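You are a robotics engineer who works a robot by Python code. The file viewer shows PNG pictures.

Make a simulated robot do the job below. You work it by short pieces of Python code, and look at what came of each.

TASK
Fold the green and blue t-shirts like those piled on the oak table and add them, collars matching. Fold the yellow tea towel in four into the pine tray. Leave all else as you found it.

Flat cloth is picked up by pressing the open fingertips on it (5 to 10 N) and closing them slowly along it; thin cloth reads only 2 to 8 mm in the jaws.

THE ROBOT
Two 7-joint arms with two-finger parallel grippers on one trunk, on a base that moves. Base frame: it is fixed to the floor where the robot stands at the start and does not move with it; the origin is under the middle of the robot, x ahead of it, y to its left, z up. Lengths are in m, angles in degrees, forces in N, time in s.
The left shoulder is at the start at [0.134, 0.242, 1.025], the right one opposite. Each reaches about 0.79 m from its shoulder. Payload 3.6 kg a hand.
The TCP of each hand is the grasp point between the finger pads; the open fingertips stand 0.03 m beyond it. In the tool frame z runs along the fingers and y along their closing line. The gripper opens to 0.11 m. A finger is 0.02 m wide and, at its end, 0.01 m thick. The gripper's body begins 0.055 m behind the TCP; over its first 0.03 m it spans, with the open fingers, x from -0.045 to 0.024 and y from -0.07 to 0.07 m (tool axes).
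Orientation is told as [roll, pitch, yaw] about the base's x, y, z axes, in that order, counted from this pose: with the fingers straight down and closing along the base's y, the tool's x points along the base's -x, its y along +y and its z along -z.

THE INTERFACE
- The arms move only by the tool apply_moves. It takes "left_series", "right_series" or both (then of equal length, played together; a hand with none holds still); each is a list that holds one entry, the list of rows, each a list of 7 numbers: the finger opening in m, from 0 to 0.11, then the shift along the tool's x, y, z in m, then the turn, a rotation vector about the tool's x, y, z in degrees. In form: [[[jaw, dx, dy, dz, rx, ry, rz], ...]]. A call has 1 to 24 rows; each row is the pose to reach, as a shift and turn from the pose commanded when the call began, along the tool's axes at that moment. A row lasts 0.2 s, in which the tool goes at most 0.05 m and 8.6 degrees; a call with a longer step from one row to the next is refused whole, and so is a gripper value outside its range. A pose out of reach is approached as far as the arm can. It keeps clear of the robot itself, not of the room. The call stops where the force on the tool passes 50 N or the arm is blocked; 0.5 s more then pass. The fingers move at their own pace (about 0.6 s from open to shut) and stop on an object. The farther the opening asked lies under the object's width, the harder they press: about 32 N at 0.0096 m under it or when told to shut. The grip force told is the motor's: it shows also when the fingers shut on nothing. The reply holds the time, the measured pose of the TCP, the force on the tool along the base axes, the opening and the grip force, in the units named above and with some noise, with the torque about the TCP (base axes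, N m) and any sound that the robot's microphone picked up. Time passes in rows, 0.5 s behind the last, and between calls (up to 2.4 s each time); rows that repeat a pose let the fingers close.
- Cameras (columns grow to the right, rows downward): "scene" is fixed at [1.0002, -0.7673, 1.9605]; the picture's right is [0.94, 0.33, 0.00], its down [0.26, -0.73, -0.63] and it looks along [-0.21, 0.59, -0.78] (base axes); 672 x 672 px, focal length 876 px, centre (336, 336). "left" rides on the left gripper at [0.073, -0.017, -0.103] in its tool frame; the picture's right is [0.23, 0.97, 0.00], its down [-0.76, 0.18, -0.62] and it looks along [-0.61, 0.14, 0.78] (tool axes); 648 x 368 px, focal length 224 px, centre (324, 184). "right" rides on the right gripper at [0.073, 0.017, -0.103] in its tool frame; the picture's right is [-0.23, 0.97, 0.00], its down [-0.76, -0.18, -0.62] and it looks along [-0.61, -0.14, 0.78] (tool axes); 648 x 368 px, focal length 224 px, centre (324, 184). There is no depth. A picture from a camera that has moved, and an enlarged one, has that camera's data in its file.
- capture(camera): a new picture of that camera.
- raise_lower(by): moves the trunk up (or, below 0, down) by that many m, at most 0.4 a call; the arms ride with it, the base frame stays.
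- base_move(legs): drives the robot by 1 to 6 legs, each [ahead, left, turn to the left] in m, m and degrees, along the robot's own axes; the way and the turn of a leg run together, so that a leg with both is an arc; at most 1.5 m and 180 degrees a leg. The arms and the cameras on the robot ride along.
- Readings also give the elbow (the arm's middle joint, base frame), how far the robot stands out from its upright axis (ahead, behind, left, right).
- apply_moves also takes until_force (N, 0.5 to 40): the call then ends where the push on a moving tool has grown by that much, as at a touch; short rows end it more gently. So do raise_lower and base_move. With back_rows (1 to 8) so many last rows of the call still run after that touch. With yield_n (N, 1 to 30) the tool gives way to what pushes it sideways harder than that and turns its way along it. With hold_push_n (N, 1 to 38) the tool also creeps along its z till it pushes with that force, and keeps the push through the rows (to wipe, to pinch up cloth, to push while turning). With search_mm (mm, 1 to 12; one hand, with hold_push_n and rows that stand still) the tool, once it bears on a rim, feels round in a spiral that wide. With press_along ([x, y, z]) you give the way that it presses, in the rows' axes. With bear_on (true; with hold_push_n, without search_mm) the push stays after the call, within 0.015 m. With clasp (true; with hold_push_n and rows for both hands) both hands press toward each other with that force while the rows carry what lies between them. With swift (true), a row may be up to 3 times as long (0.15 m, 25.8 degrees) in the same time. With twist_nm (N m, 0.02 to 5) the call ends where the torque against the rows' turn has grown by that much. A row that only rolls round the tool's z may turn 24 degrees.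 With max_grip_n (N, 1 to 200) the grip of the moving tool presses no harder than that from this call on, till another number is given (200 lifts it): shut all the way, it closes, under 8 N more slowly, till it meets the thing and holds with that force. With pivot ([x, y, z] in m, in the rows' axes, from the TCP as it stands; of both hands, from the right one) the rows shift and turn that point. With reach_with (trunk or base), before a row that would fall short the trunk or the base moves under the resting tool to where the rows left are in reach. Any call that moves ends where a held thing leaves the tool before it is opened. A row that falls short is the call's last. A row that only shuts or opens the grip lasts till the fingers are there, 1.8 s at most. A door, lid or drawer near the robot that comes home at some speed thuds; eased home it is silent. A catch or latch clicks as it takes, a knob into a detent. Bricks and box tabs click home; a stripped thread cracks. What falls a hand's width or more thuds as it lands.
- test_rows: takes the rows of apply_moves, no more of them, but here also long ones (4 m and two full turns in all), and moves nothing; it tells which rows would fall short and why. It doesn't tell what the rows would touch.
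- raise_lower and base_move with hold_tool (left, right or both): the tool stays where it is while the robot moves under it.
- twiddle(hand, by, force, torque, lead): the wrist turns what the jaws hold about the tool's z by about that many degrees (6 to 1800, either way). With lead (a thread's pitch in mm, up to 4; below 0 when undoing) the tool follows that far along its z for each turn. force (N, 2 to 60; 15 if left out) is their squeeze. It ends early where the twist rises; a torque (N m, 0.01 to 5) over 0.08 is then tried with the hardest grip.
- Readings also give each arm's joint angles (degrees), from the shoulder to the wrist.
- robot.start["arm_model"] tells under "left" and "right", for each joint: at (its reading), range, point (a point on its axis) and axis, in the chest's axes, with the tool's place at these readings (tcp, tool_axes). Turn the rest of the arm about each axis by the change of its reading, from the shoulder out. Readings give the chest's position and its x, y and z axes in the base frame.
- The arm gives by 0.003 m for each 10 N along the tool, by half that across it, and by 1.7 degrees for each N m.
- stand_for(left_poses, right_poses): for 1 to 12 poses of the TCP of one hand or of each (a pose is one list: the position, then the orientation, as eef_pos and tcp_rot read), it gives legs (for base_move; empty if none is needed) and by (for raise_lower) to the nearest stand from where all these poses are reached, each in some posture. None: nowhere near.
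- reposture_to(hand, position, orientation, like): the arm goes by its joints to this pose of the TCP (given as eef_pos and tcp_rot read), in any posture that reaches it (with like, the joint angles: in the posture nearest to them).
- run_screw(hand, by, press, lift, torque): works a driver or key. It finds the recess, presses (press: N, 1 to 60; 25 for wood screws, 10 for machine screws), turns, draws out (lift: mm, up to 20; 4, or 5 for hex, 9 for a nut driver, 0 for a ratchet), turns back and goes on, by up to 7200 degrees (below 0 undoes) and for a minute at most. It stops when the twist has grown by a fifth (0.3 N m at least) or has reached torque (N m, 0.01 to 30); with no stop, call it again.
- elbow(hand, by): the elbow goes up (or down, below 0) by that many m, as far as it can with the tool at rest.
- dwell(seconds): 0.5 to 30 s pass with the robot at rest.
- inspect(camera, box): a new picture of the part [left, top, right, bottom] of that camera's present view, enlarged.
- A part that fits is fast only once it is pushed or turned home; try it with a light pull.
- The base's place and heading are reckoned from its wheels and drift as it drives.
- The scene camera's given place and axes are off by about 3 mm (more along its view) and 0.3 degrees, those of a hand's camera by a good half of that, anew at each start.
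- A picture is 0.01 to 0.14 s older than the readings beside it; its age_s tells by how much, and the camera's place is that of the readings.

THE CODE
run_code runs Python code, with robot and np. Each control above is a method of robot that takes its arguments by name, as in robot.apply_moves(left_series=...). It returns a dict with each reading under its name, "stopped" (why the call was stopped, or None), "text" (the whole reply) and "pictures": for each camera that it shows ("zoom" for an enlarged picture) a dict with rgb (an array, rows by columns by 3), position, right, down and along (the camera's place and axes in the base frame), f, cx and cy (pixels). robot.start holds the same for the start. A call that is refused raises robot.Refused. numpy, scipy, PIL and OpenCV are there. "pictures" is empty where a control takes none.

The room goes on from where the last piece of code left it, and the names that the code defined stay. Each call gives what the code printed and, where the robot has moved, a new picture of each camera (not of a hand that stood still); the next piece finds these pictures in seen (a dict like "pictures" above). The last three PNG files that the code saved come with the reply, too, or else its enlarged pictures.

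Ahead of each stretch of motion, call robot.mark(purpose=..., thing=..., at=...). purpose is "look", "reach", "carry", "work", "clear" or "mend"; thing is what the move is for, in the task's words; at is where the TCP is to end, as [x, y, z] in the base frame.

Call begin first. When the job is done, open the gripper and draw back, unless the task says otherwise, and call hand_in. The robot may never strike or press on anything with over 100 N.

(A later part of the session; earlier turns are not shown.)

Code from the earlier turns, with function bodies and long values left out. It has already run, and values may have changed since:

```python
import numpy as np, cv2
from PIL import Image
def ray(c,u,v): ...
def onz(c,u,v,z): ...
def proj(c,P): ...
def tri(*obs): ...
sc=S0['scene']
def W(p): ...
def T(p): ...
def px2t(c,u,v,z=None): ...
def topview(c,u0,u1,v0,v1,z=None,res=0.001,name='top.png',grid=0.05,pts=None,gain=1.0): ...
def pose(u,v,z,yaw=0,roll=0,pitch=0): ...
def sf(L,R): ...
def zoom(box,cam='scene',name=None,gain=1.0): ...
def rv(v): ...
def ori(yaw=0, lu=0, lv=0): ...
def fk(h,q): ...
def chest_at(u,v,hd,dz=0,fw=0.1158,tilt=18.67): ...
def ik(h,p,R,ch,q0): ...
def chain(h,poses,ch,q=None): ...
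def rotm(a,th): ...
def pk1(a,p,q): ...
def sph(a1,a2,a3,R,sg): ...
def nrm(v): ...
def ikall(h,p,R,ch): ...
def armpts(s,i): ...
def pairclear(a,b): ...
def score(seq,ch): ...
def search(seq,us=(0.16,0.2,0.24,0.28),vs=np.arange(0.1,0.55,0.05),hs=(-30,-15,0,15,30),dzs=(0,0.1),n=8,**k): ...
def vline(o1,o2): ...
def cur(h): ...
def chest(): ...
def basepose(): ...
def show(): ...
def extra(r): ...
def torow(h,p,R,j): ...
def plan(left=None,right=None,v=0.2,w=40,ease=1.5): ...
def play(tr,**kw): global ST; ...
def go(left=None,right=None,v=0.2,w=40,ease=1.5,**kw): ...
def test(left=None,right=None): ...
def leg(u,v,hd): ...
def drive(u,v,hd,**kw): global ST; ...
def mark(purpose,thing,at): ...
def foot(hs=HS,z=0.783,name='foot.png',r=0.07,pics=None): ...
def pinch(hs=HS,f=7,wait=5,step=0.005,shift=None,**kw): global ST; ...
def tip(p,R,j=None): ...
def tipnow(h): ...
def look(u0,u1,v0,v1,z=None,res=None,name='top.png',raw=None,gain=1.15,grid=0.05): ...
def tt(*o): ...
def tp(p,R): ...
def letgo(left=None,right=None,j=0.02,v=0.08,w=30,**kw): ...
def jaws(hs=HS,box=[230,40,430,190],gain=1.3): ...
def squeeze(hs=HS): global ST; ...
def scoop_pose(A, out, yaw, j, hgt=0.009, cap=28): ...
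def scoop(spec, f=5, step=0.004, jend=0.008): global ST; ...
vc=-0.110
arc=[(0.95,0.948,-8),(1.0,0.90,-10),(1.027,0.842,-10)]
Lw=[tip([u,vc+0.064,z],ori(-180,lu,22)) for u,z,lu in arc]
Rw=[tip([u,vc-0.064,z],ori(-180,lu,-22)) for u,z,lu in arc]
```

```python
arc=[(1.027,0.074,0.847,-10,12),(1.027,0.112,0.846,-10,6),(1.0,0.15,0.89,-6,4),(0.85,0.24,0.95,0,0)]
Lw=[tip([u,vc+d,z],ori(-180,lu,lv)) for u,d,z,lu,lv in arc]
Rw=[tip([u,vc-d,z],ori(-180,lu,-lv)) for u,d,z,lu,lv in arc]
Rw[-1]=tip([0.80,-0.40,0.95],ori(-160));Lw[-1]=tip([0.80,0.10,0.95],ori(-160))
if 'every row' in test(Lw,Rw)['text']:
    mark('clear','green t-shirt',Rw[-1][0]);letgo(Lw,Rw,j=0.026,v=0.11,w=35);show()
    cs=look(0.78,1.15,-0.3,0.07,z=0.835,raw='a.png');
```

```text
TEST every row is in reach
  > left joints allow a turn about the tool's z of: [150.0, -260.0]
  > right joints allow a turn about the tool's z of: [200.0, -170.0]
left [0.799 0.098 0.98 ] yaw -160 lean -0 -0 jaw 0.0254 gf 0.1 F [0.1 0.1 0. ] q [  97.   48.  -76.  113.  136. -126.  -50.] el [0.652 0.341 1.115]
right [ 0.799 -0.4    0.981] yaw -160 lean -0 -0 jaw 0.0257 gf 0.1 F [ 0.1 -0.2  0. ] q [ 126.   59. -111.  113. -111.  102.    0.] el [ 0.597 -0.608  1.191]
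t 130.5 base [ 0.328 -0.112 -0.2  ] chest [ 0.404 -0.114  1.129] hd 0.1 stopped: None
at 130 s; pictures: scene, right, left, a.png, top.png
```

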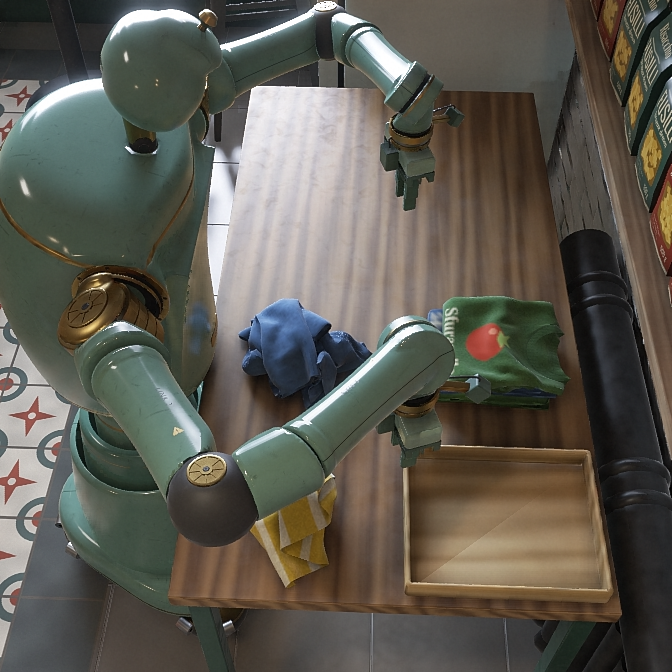

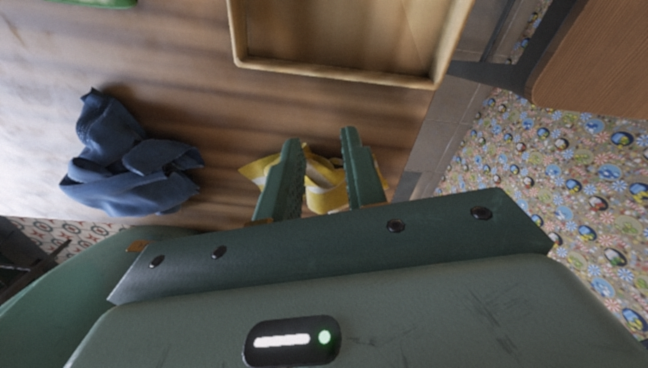

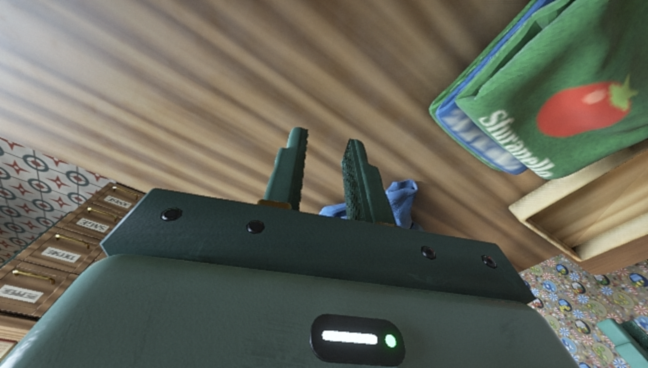

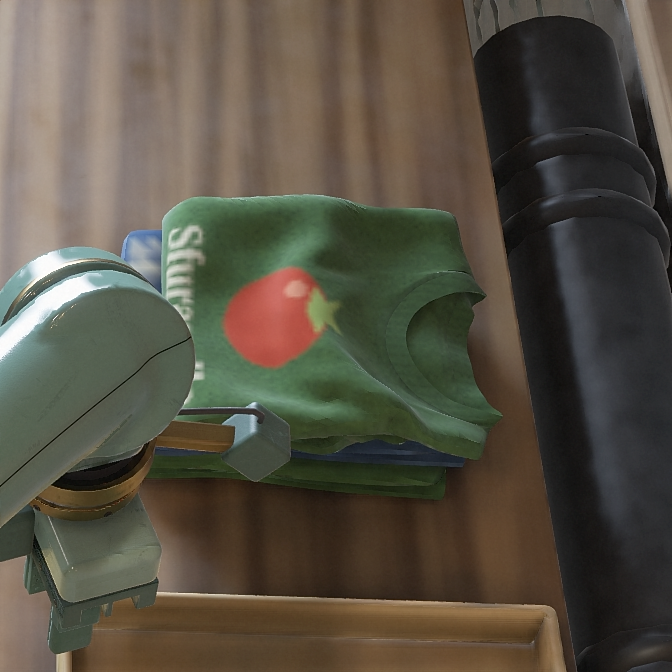

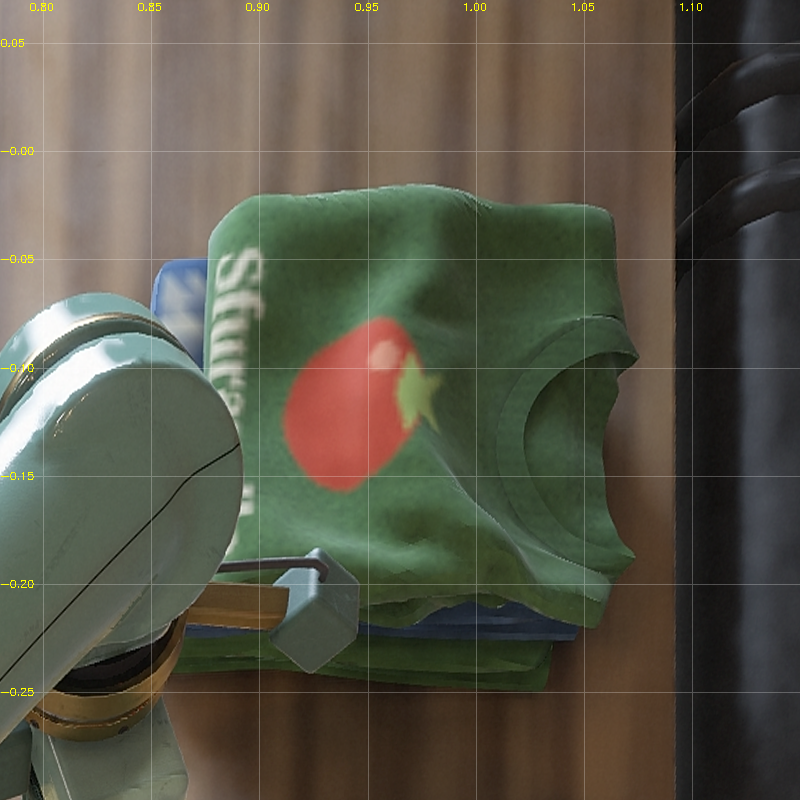

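```python
S3=dict(seen)
cl=zoom([420,0,648,190],'left',name='a.png',gain=1.1)
tt((S3['left'],595,97),(cs,296,290));tt((S3['left'],620,95),(cs,322,310));tt((S3['left'],490,122),(cs,187,238))
cr=zoom([30,75,240,225],'right',name='b.png',gain=1.4)
cb=zoom([232,275,382,425],name='c.png',gain=1.5)
```

```text
[ 0.95  -0.117  0.86 ] [ 3.  -1.7 -3.4  0.8]
[ 0.964 -0.133  0.862] [ 3.9 -2.1 -4.1  1.1]
[ 0.884 -0.067  0.848] [ 5.2 -3.8 -9.   0.2]
at 130 s; pictures: a.png, b.png, c.png
```

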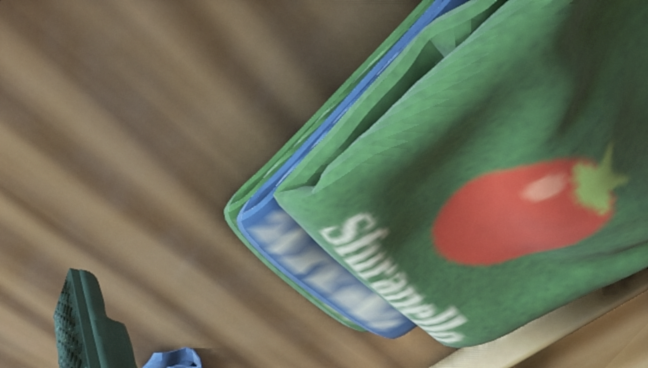

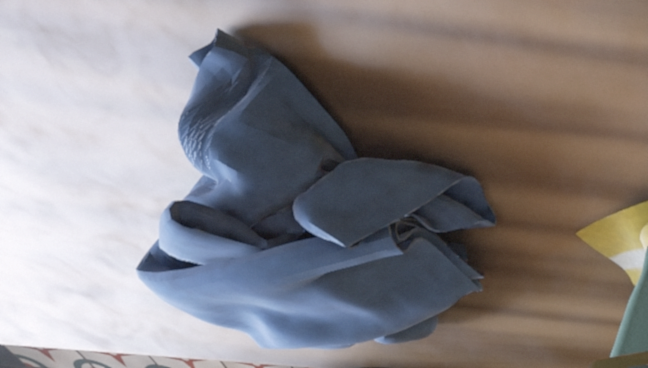

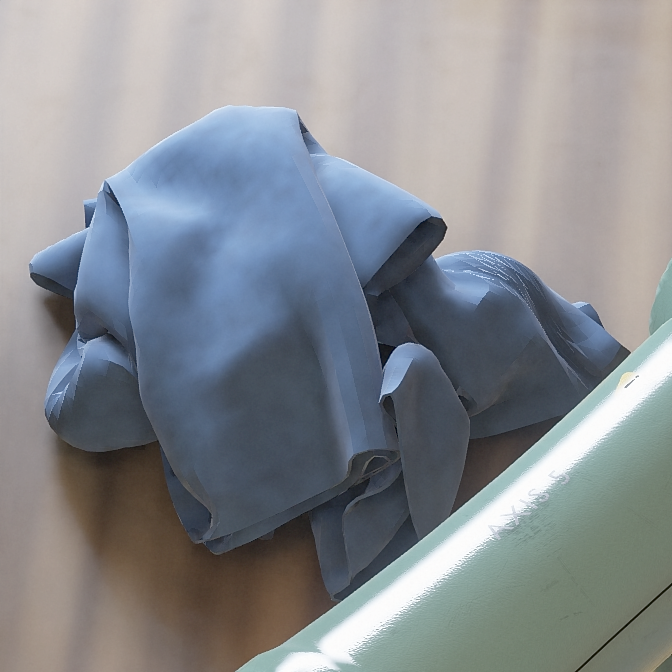

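```python
def enh(c,name,lo=1,hi=99.5,g=1.4,mask=None):
    im=c['rgb'];lab=cv2.cvtColor(im,cv2.COLOR_RGB2LAB);lab[...,0]=cv2.createCLAHE(3.0,(4,4)).apply(lab[...,0])
    im=cv2.cvtColor(lab,cv2.COLOR_LAB2RGB);im=(255*(im/255.)**(1/g)).astype(np.uint8)
    if name: Image.fromarray(im).save(name)
    return im
c1=zoom([265,342,345,422]);enh(c1,'a.png')
c2=zoom([305,310,385,390]);enh(c2,'b.png')
c3=zoom([110,130,215,200],'right');enh(c3,'c.png');
```

```text
at 130 s; pictures: a.png, b.png, c.png
```

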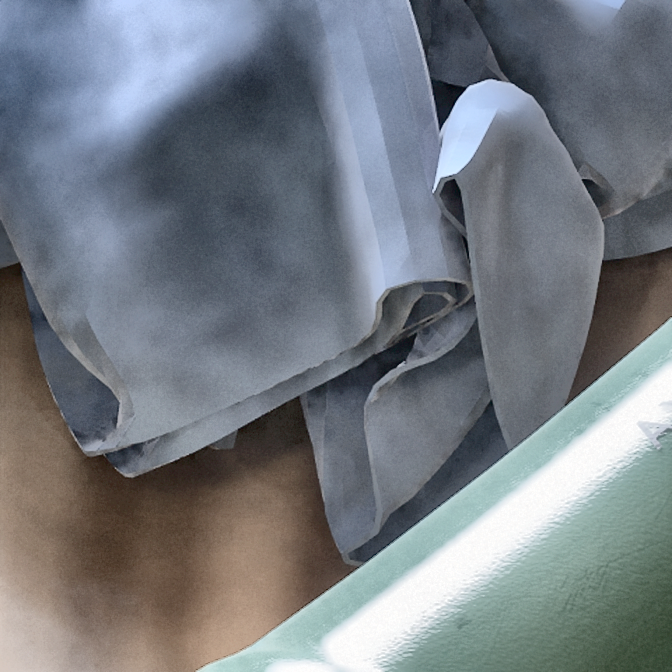

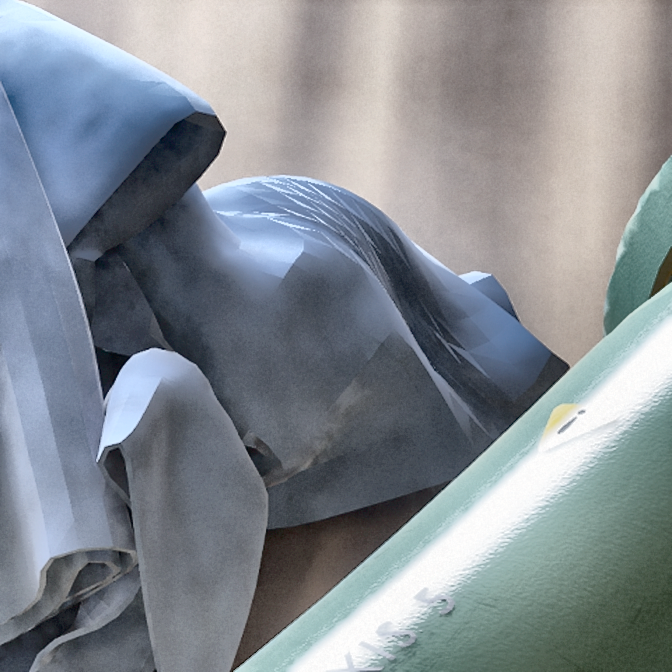

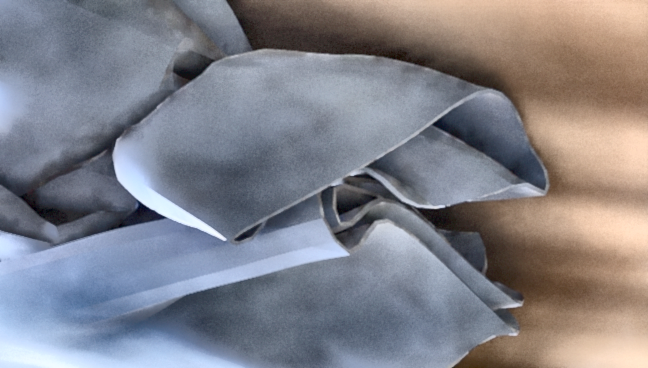

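```python
tt((c1,437,190),(c3,228,241));tt((c1,90,455),(c3,517,333));tt((c1,128,476),(c3,522,303));tt((c1,385,292),(c3,350,255));tt((c1,350,562),(c3,547,193));tt((c1,495,85),(c3,115,160))
for p in [(233,63),(436,90)]: print(px2t(S3['right'],*p,0.81))
for p in [(404,445),(405,590)]: print(px2t(sc,*p,0.81))
```

```text
[ 0.67  -0.177  0.843] [  3.5 -18.1  17.5  -2.1]
[ 0.603 -0.211  0.797] [-0.2 -8.9  5.7 -1.9]
[ 0.61  -0.211  0.791] [-0.3 -8.2  5.2 -1.7]
[ 0.661 -0.197  0.834] [ 0.9 -9.4  7.9 -1.6]
[ 0.654 -0.228  0.789] [ -1.1 -10.6   7.   -2.4]
[ 0.679 -0.14   0.826] [ 2.4 -8.8  9.2 -0.3]
[ 0.813 -0.297  0.81 ]
[ 0.812 -0.53   0.81 ]
[ 0.81  -0.305  0.81 ]
[ 0.809 -0.538  0.81 ]
at 130 s; pictures: none, as the robot has not moved
```

```python
mark('reach','blue t-shirt',[0.605,-0.2,0.88])
drive(0.21,-0.13,-15)
Lw=[tip([0.73,-0.07,0.90],ori(-120,10,15),0.03)]
Rw=[tip([0.605,-0.225,0.86],ori(-225,0,-10),0.04)]
if 'every row' in test(Lw,Rw)['text']:
    go(Lw,Rw);show()
    cl=zoom([200,20,440,200],'left');enh(cl,'a.png',g=1.1);cr=zoom([190,0,450,200],'right');enh(cr,'b.png',g=1.1)
```

```text
TEST every row is in reach
  > left joints allow a turn about the tool's z of: [190.0, -230.0]
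  > right joints allow a turn about the tool's z of: [100.0, -270.0]
left [ 0.736 -0.062  0.929] yaw -120 lean 10 15 jaw 0.0286 gf 0.1 F [0.  0.1 0.3] q [  90.   51.  -77.  104.  131. -103.  -21.] el [0.629 0.241 1.087]
right [ 0.605 -0.229  0.889] yaw 135 lean -0 -10 jaw 0.0396 gf 0.0 F [-0.1 -0.5 -0.2] q [  99.   18.  -96.  111. -119.   89.   97.] el [ 0.518 -0.535  1.109]
t 134.6 base [  0.215  -0.135 -14.7  ] chest [ 0.284 -0.151  1.129] hd -14.7 stopped: None
at 135 s; pictures: scene, right, left, a.png, b.png
```

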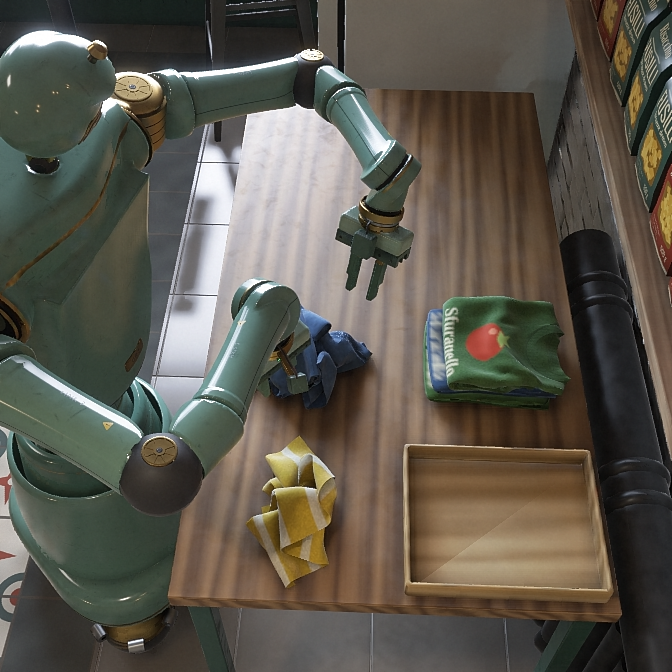

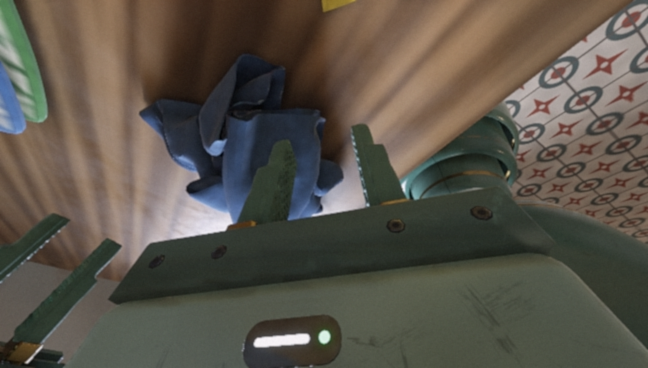

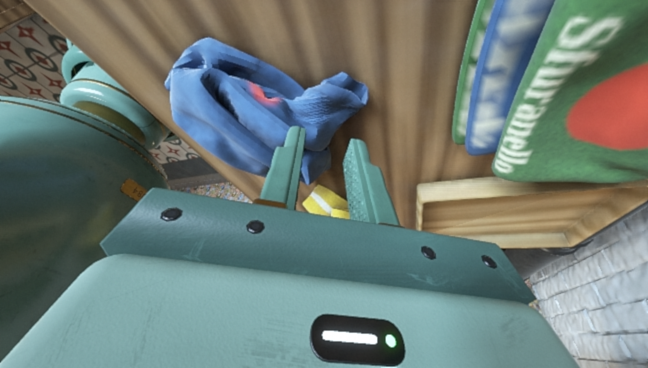

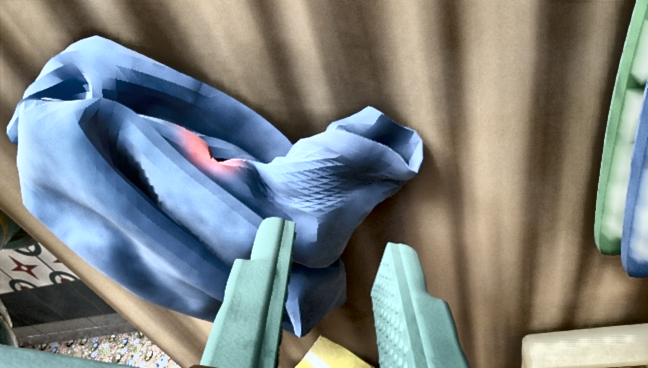

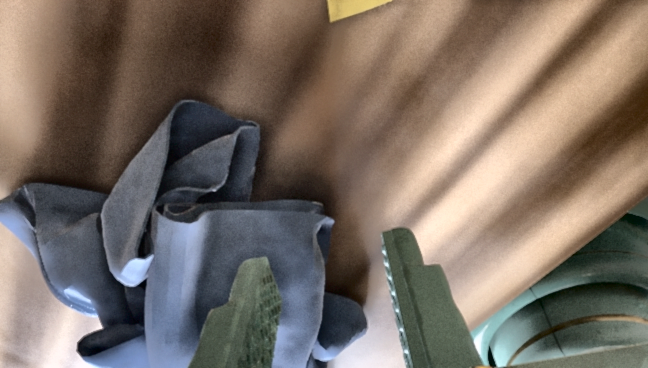

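```python
cr=zoom([265,90,345,140],'right');enh(cr,'b.png',g=1.3);foot(['right'],z=0.793)
cr2=zoom([190,45,300,165],'right');enh(cr2,'a.png',g=1.3);
```

```text
at 135 s; pictures: b.png, foot.png, a.png
```

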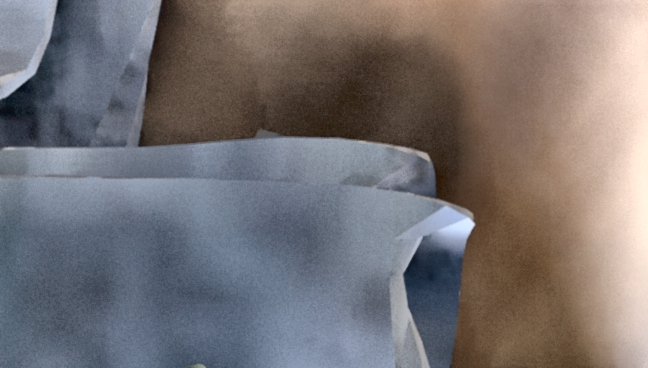

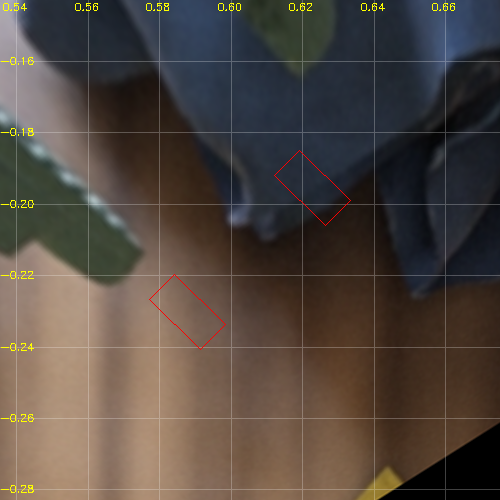

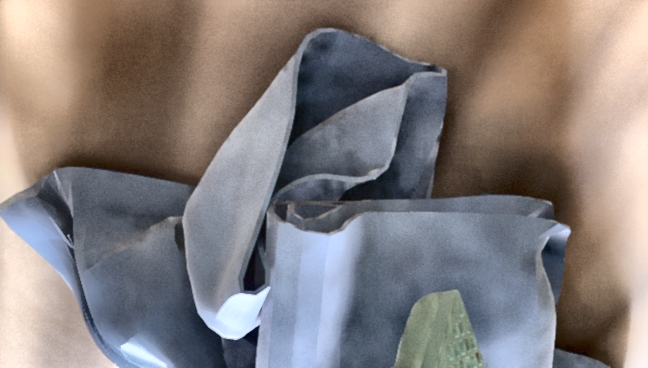

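```python
out=[-0.707,-0.707];A=[0.621,-0.188]
mark('reach','blue t-shirt',[0.61,-0.2,0.815])
go(right=[scoop_pose(A+[0.825],out,-225,0.04,0.006,20),scoop_pose(A+[0.79],out,-225,0.04,0.006,20)],v=0.08)
scoop({'right':(out,-225,0.006,20)})
mark('work','blue t-shirt',[0.62,-0.2,1.0])
go(right=[tip([0.615,-0.2,0.85],ori(-225,-10,-10)),tip([0.61,-0.2,1.0],ori(-200,0,-20))],left=[tip([0.74,-0.02,0.91],ori(-120,10,20)),tip([0.75,0.06,0.92],ori(-120,15,35))],v=0.12);show()
cs=zoom([190,200,420,430]);enh(cs,'a.png',g=1.2);
```

```text
> right joints allow a turn about the tool's z of: [90.0, -290.0]
  > left_mean force: [-0.08, 0.07, 0.33]
  > right_mean force: [0.02, -0.84, 2.73]
  > right joints allow a turn about the tool's z of: [80.0, -360.0]
left [ 0.735 -0.062  0.928] yaw -120 lean 10 15 jaw 0.0286 gf 0.1 F [-0.1  0.1  0.3] q [  90.   51.  -77.  104.  131. -103.  -21.] el [0.629 0.241 1.086]
right [ 0.611 -0.198  0.815] yaw 135 lean -14 -14 jaw 0.0041 gf 26.7 F [-0.5 -1.2  2.6] q [  89.   16. -103.  114. -144.   77.  113.] el [ 0.514 -0.523  1.052]
t 139.2 base [  0.215  -0.135 -14.7  ] chest [ 0.284 -0.151  1.129] hd -14.7 stopped: None
  > left joints allow a turn about the tool's z of: [170.0, -240.0]
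  > right joints allow a turn about the tool's z of: [140.0, -240.0]
left [0.757 0.077 0.944] yaw -118 lean 14 35 jaw 0.0286 gf 0.1 F [ 0.   0.  -0.1] q [  79.   72.  -67.   94.  152. -101.  -55.] el [0.55  0.328 1.089]
right [ 0.61  -0.209  1.027] yaw 159 lean -0 -20 jaw 0.0038 gf 26.5 F [ 0.2 -0.1 -0.6] q [ 109.   20.  -83.  110. -103.   92.   68.] el [ 0.51  -0.543  1.169]
t 142.2 base [  0.215  -0.135 -14.7  ] chest [ 0.284 -0.151  1.129] hd -14.7 stopped: None
at 142 s; pictures: scene, right, left, a.png
```

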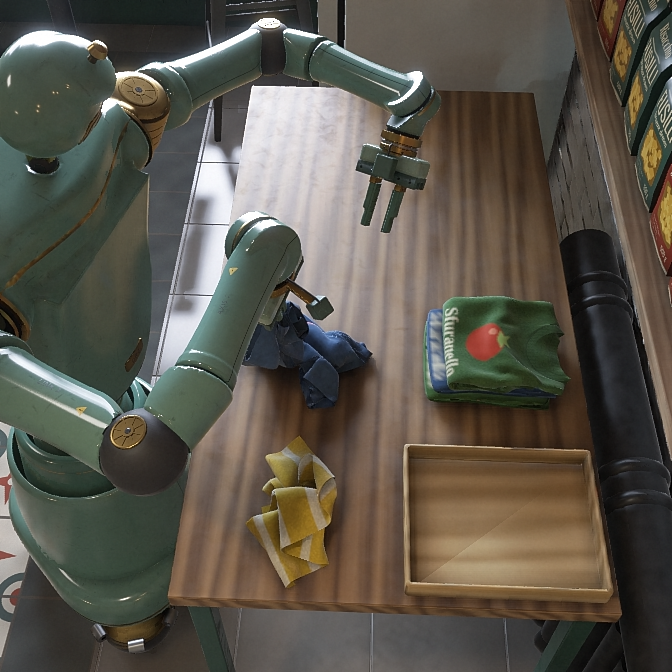

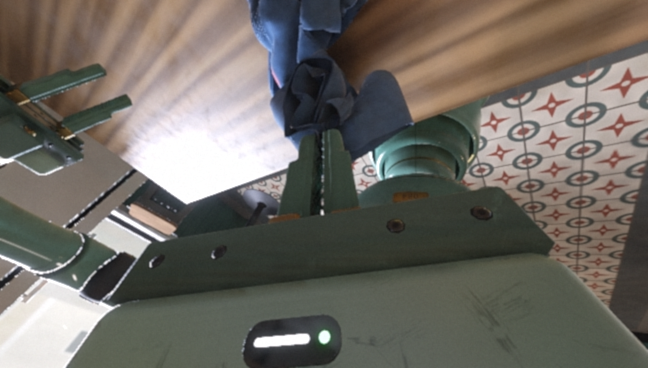

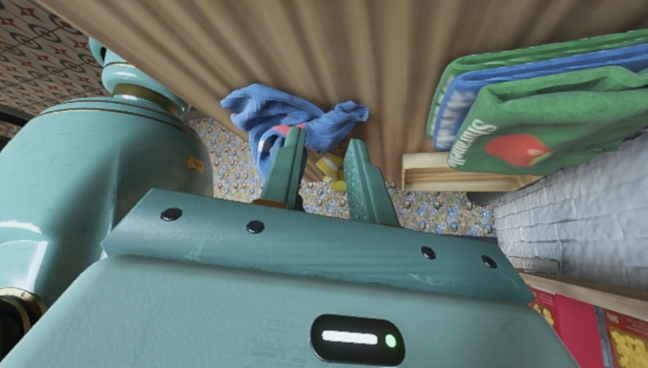

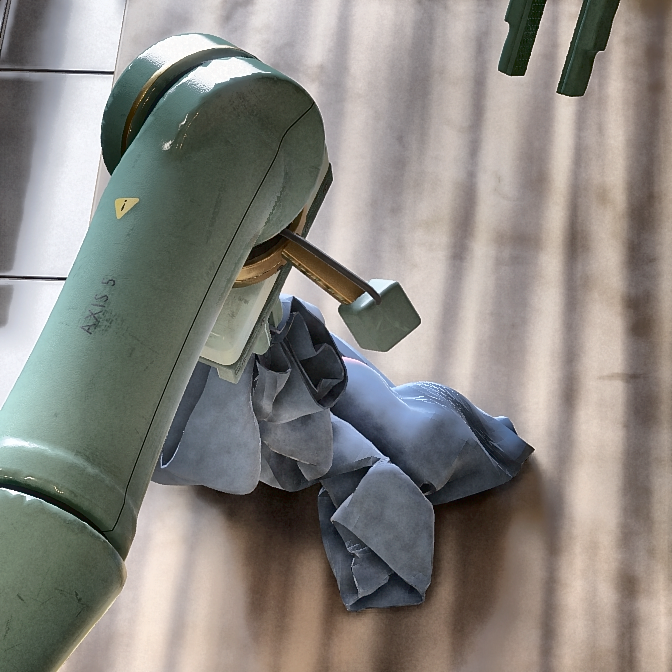

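```python
cr=zoom([250,40,430,165],'right');enh(cr,'b.png',g=1.5)
cs=zoom([255,290,335,370]);enh(cs,'a.png',g=1.4)
cl=zoom([210,70,380,190],'left');enh(cl,'c.png',g=1.1);
```

```text
at 143 s; pictures: b.png, a.png, c.png
```

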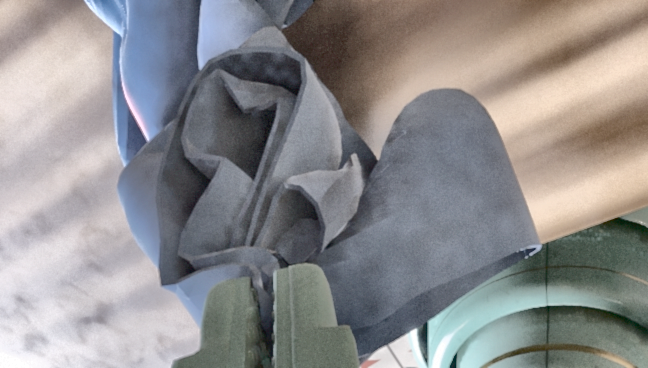

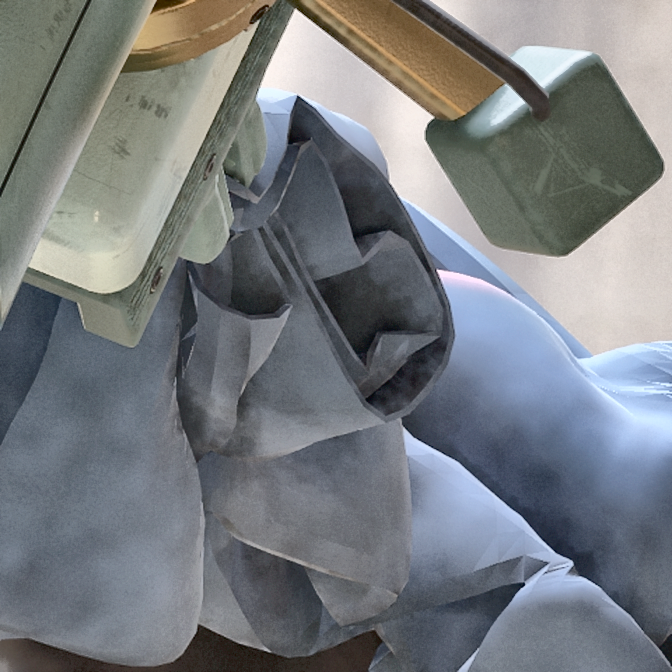

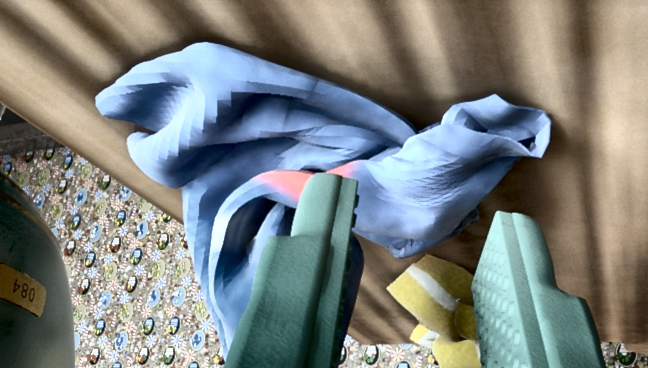

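```python
mark('carry','blue t-shirt',[0.8,0.25,1.33])
Rw=[tip([0.68,-0.2,1.15],ori(-190,-10,-28)),tip([0.75,-0.28,1.32],ori(-180,-25,-35))]
Lw=[tip([0.72,0.12,0.96],ori(-100,5,35)),tip([0.68,0.12,1.02],ori(-80,-10,35))]
if 'every row' in test(Lw,Rw)['text']:
    go(Lw,Rw,v=0.15);show()
    cs=zoom([230,100,560,430]);enh(cs,'a.png',g=1.2);
```

```text
TEST every row is in reach
  > left joints allow a turn about the tool's z of: [150.0, -220.0]
  > right joints allow a turn about the tool's z of: [160.0, -180.0]
left [0.675 0.136 1.045] yaw -79 lean -9 35 jaw 0.0286 gf 0.1 F [0.1 0.3 0.3] q [ 82. 105. -59. 124. 147. -82. -23.] el [0.396 0.389 1.158]
right [ 0.74  -0.297  1.34 ] yaw -171 lean -23 -34 jaw 0.0038 gf 27.2 F [-0.2 -0.2 -0.2] q [134.  17. -73.  58. -94. 104.   9.] el [ 0.47  -0.516  1.297]
t 146.4 base [  0.215  -0.135 -14.7  ] chest [ 0.284 -0.151  1.129] hd -14.7 stopped: None
at 147 s; pictures: scene, right, left, a.png
```

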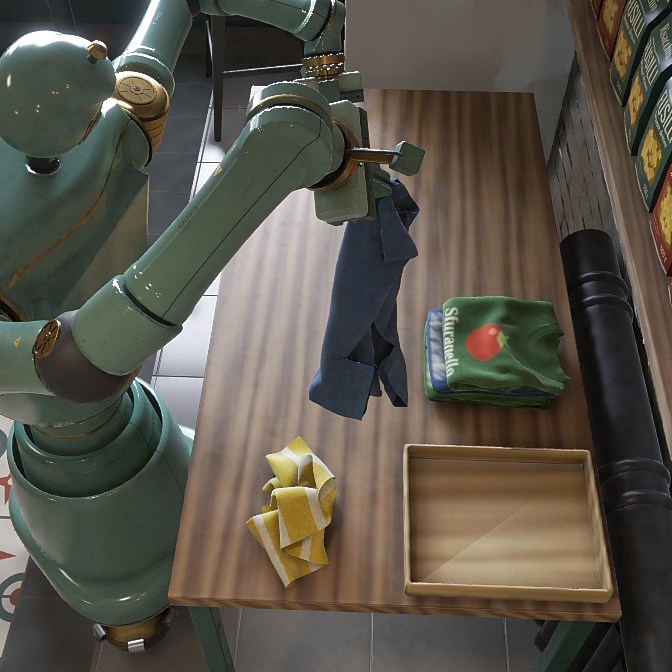

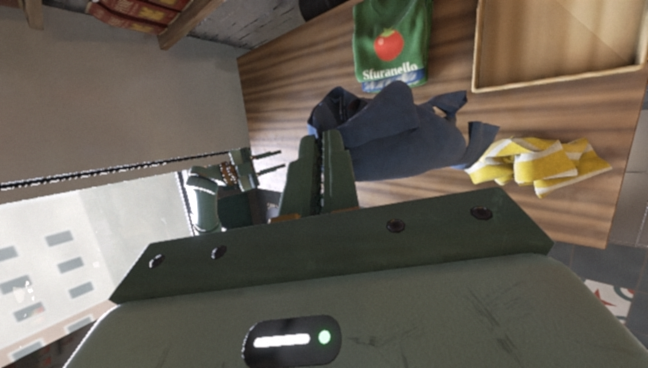

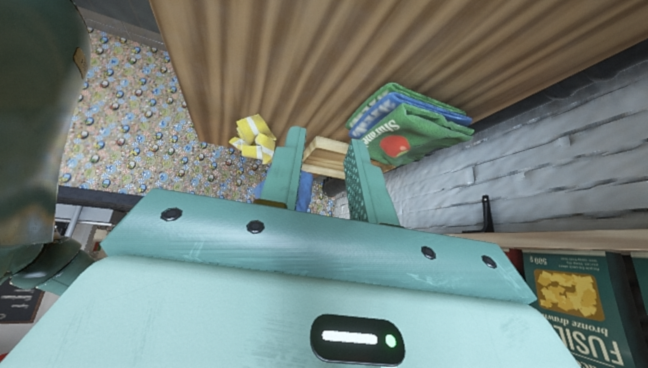

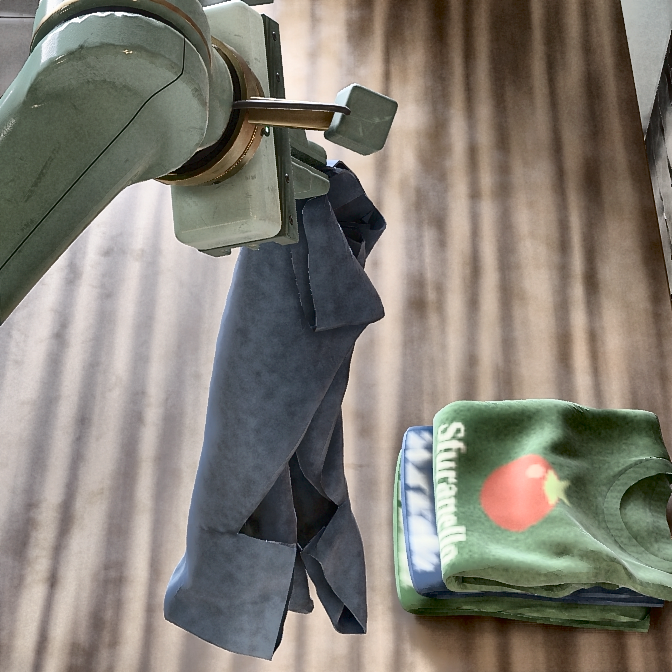

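```python
Lw=[tip([0.63,-0.02,1.0],ori(-50,0,10),0.035)]
for R_ in (ori(-110,-30,-15),ori(-110,-35,0),ori(-120,-35,-15)):
    Rw=[tip([0.74,-0.38,1.31],R_)]
    if 'every row' in test(Lw,Rw)['text']:
        go(Lw,Rw,v=0.15);drive(0.23,0.42,0);show()
        cs=zoom([250,0,560,310]);enh(cs,'a.png',g=1.2);break
```

```text
TEST every row is in reach
  > left joints allow a turn about the tool's z of: [270.0, -100.0]
  > right joints allow a turn about the tool's z of: [250.0, -100.0]
left [0.601 0.635 1.03 ] yaw -36 lean -3 10 jaw 0.0346 gf 0.0 F [-0.   0.2  0.1] q [  96.   62.  -63.  135.  146. -121.   80.] el [0.491 0.921 1.123]
right [0.788 0.297 1.335] yaw -101 lean -25 -21 jaw 0.0038 gf 26.3 F [-0.2 -0.4 -0.4] q [ 143.   25.  -86.   64. -101.  110.  -72.] el [0.538 0.068 1.323]
t 155.7 base [ 0.227  0.42  -0.6  ] chest [0.301 0.417 1.13 ] hd -0.3 stopped: None
at 156 s; pictures: scene, right, left, a.png
```

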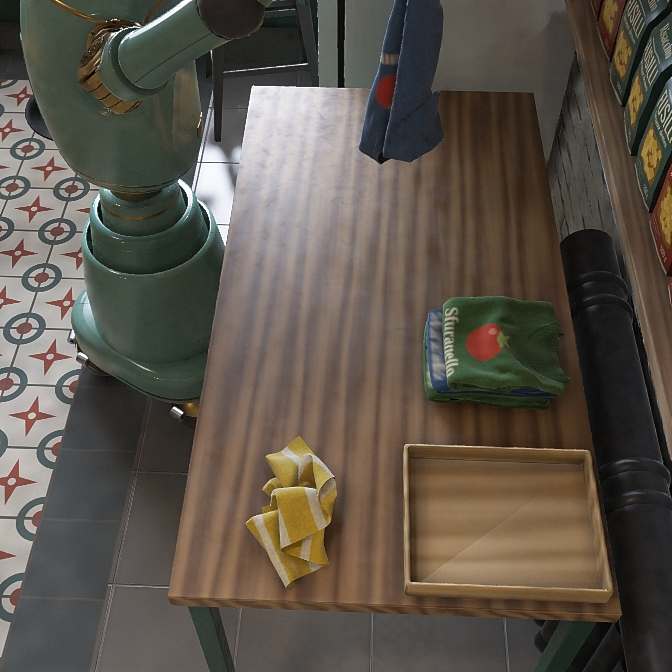

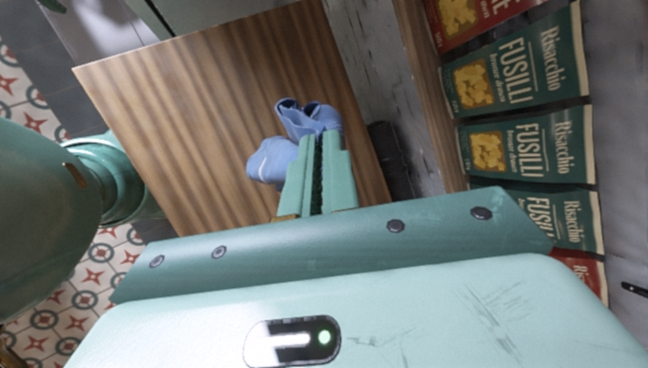

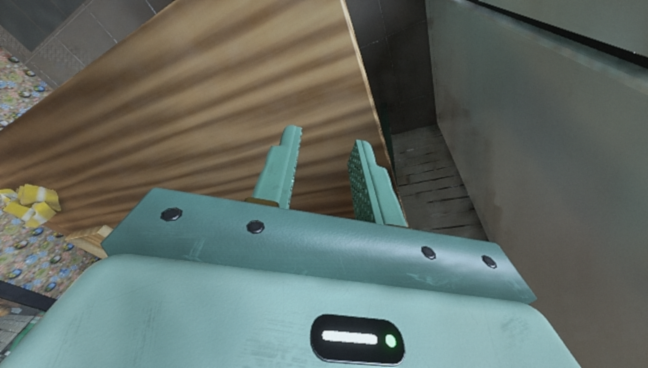

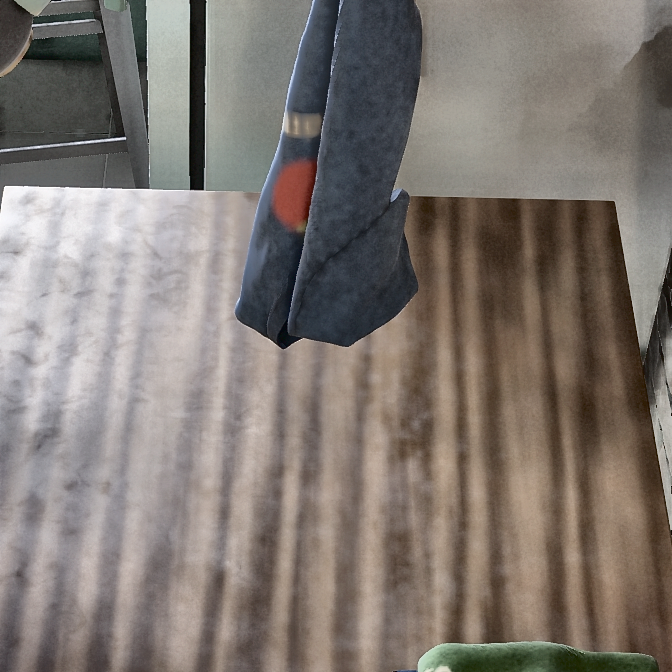

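```python
Rw=[tip([0.87,0.31,1.29],ori(-95,-25,-18)),tip([0.83,0.31,1.2],ori(-95,-20,-18)),tip([0.66,0.31,1.0],ori(-95,-8,-15)),tip([0.51,0.30,0.84],ori(-95,5,-20))]
if 'every row' in test(None,Rw)['text']:
    mark('work','blue t-shirt',Rw[-1][0]);go(None,Rw,v=0.18);show()
    cs=look(0.45,1.05,0.03,0.6,raw='a.png',gain=1.3)
```

```text
TEST right hand would fall short: row 4 (row 4: joint 4 at its end (1 is at the shoulder); short by 0.044 m and 3.0 degrees; the last pose is in reach with the trunk moved by 0.05 m; with reach_with the robot looks for a place from which the rows are in reach)
at 158 s; pictures: scene
```

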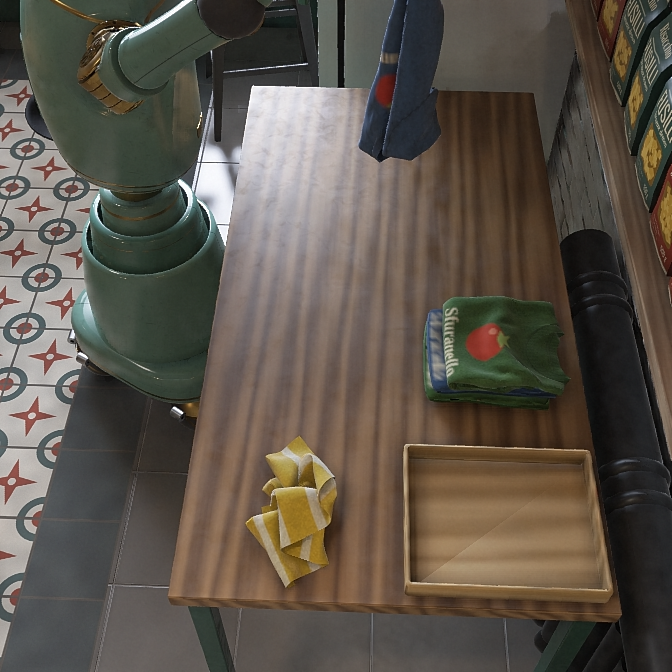

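```python
for u,lu in ((0.52,14),(0.53,18),(0.55,18)):
    Rw[-1]=tip([u,0.30,0.83],ori(-95,lu,-12))
    if 'every row' in test(None,Rw)['text']:
        mark('work','blue t-shirt',Rw[-1][0]);go(None,Rw,v=0.18);show()
        cs=look(0.45,1.05,0.03,0.6,raw='a.png',gain=1.3);break
```

```text
TEST every row is in reach
  > right joints allow a turn about the tool's z of: [230.0, -160.0]
left [0.601 0.635 1.03 ] yaw -36 lean -3 10 jaw 0.0346 gf 0.0 F [-0.1  0.2 -0.2] q [  96.   62.  -63.  135.  146. -121.   80.] el [0.491 0.921 1.123]
right [0.527 0.295 0.859] yaw -94 lean 14 -12 jaw 0.0036 gf 26.0 F [ 0.  -0.3  0.2] q [  93.   46. -101.  136. -117.   84.  -20.] el [ 0.552 -0.03   1.086]
t 165.4 base [ 0.227  0.42  -0.6  ] chest [0.301 0.417 1.13 ] hd -0.3 stopped: None
at 166 s; pictures: scene, right, a.png, top.png
```

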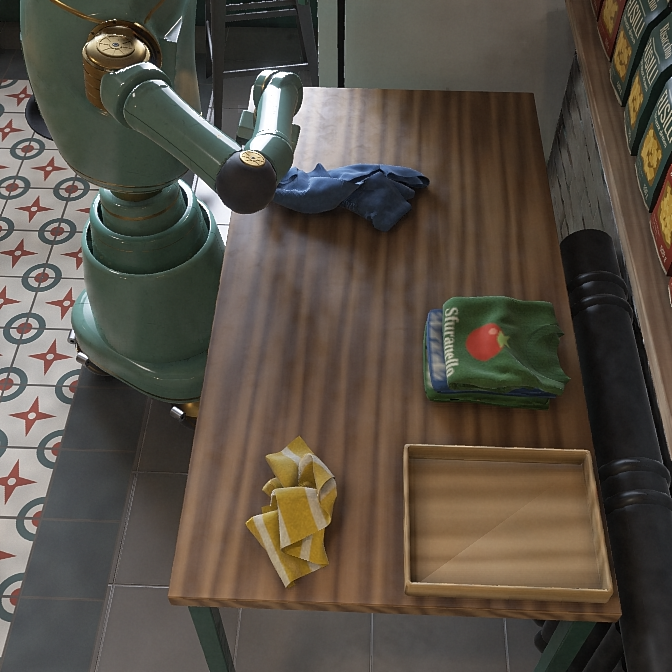

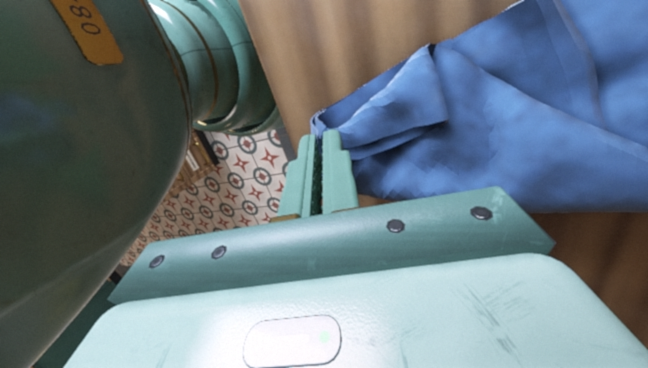

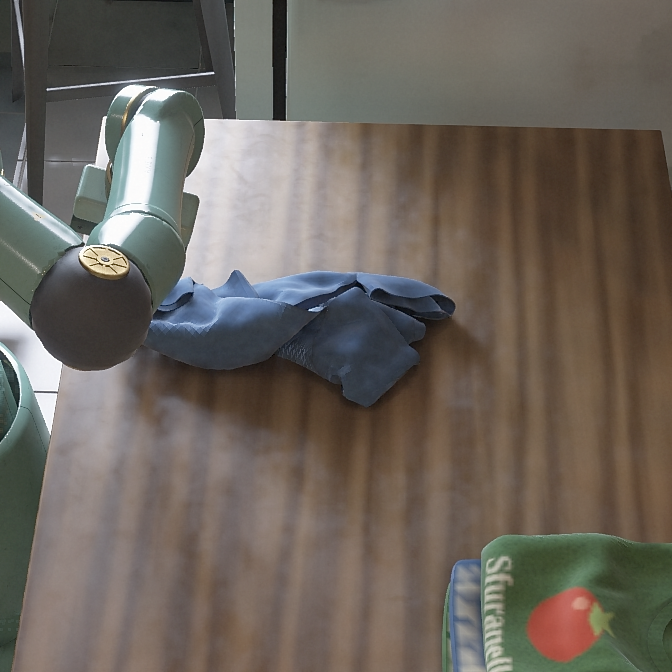

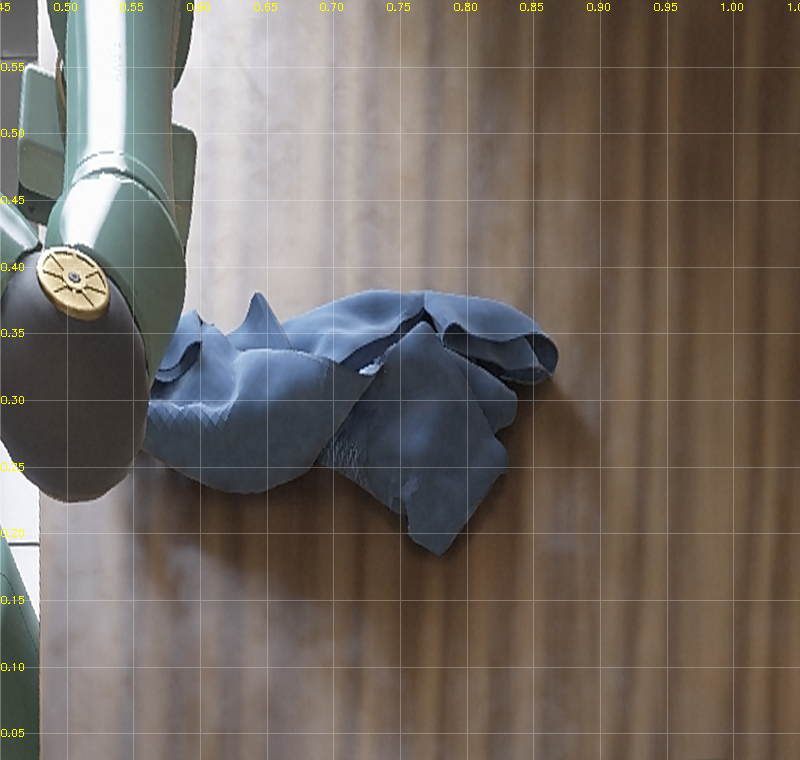

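```python
cs=zoom([320,135,440,255]);enh(cs,'a.png',g=1.3)
Rw=[tip([0.53,0.295,0.87],ori(-95,14,-12),0.04),tip([0.76,0.20,0.91],ori(-130,0,-8))]
Lw=[tip([0.62,0.62,0.99],ori(-45,0,10),0.04),tip([0.80,0.40,0.91],ori(-130,0,8))]
if 'every row' in test(Lw,Rw)['text']:
    mark('reach','blue t-shirt',Rw[-1][0]);letgo(Lw,Rw,j=0.035,v=0.18,w=40);show()
    cl=zoom([130,0,520,220],'left');enh(cl,'b.png',g=1.2);cr=zoom([100,0,490,220],'right');enh(cr,'c.png',g=1.2)
```

```text
TEST every row is in reach
  > left joints allow a turn about the tool's z of: [270.0, -140.0]
  > right joints allow a turn about the tool's z of: [230.0, -150.0]
  > the left forearm leant on something, up to 19 N
  > stops so far: 1
  > stopped in row 5 (left hand): the arm was blocked; the commanded pose is now the measured one
OFF left 0.297
OFF right 0.245
STOP stopped in row 5 (left hand): the arm was blocked; the commanded pose is now the measured one
left [0.619 0.626 1.02 ] yaw -45 lean -0 10 jaw 0.0403 gf 0.2 F [-0.1  0.   0. ] q [  94.   58.  -63.  129.  145. -123.   71.] el [0.51  0.908 1.113]
right [0.538 0.289 0.896] yaw -94 lean 14 -12 jaw 0.0396 gf 0.0 F [-0.1 -0.3  0.1] q [  98.   47.  -97.  136. -110.   87.  -24.] el [ 0.549 -0.036  1.107]
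t 167.2 base [ 0.227  0.42  -0.6  ] chest [0.3   0.417 1.13 ] hd -0.3 stopped: stopped in row 5 (left hand): the arm was blocked; the commanded pose is now the measured one
at 167 s; pictures: scene, right, left, a.png, b.png, c.png
```

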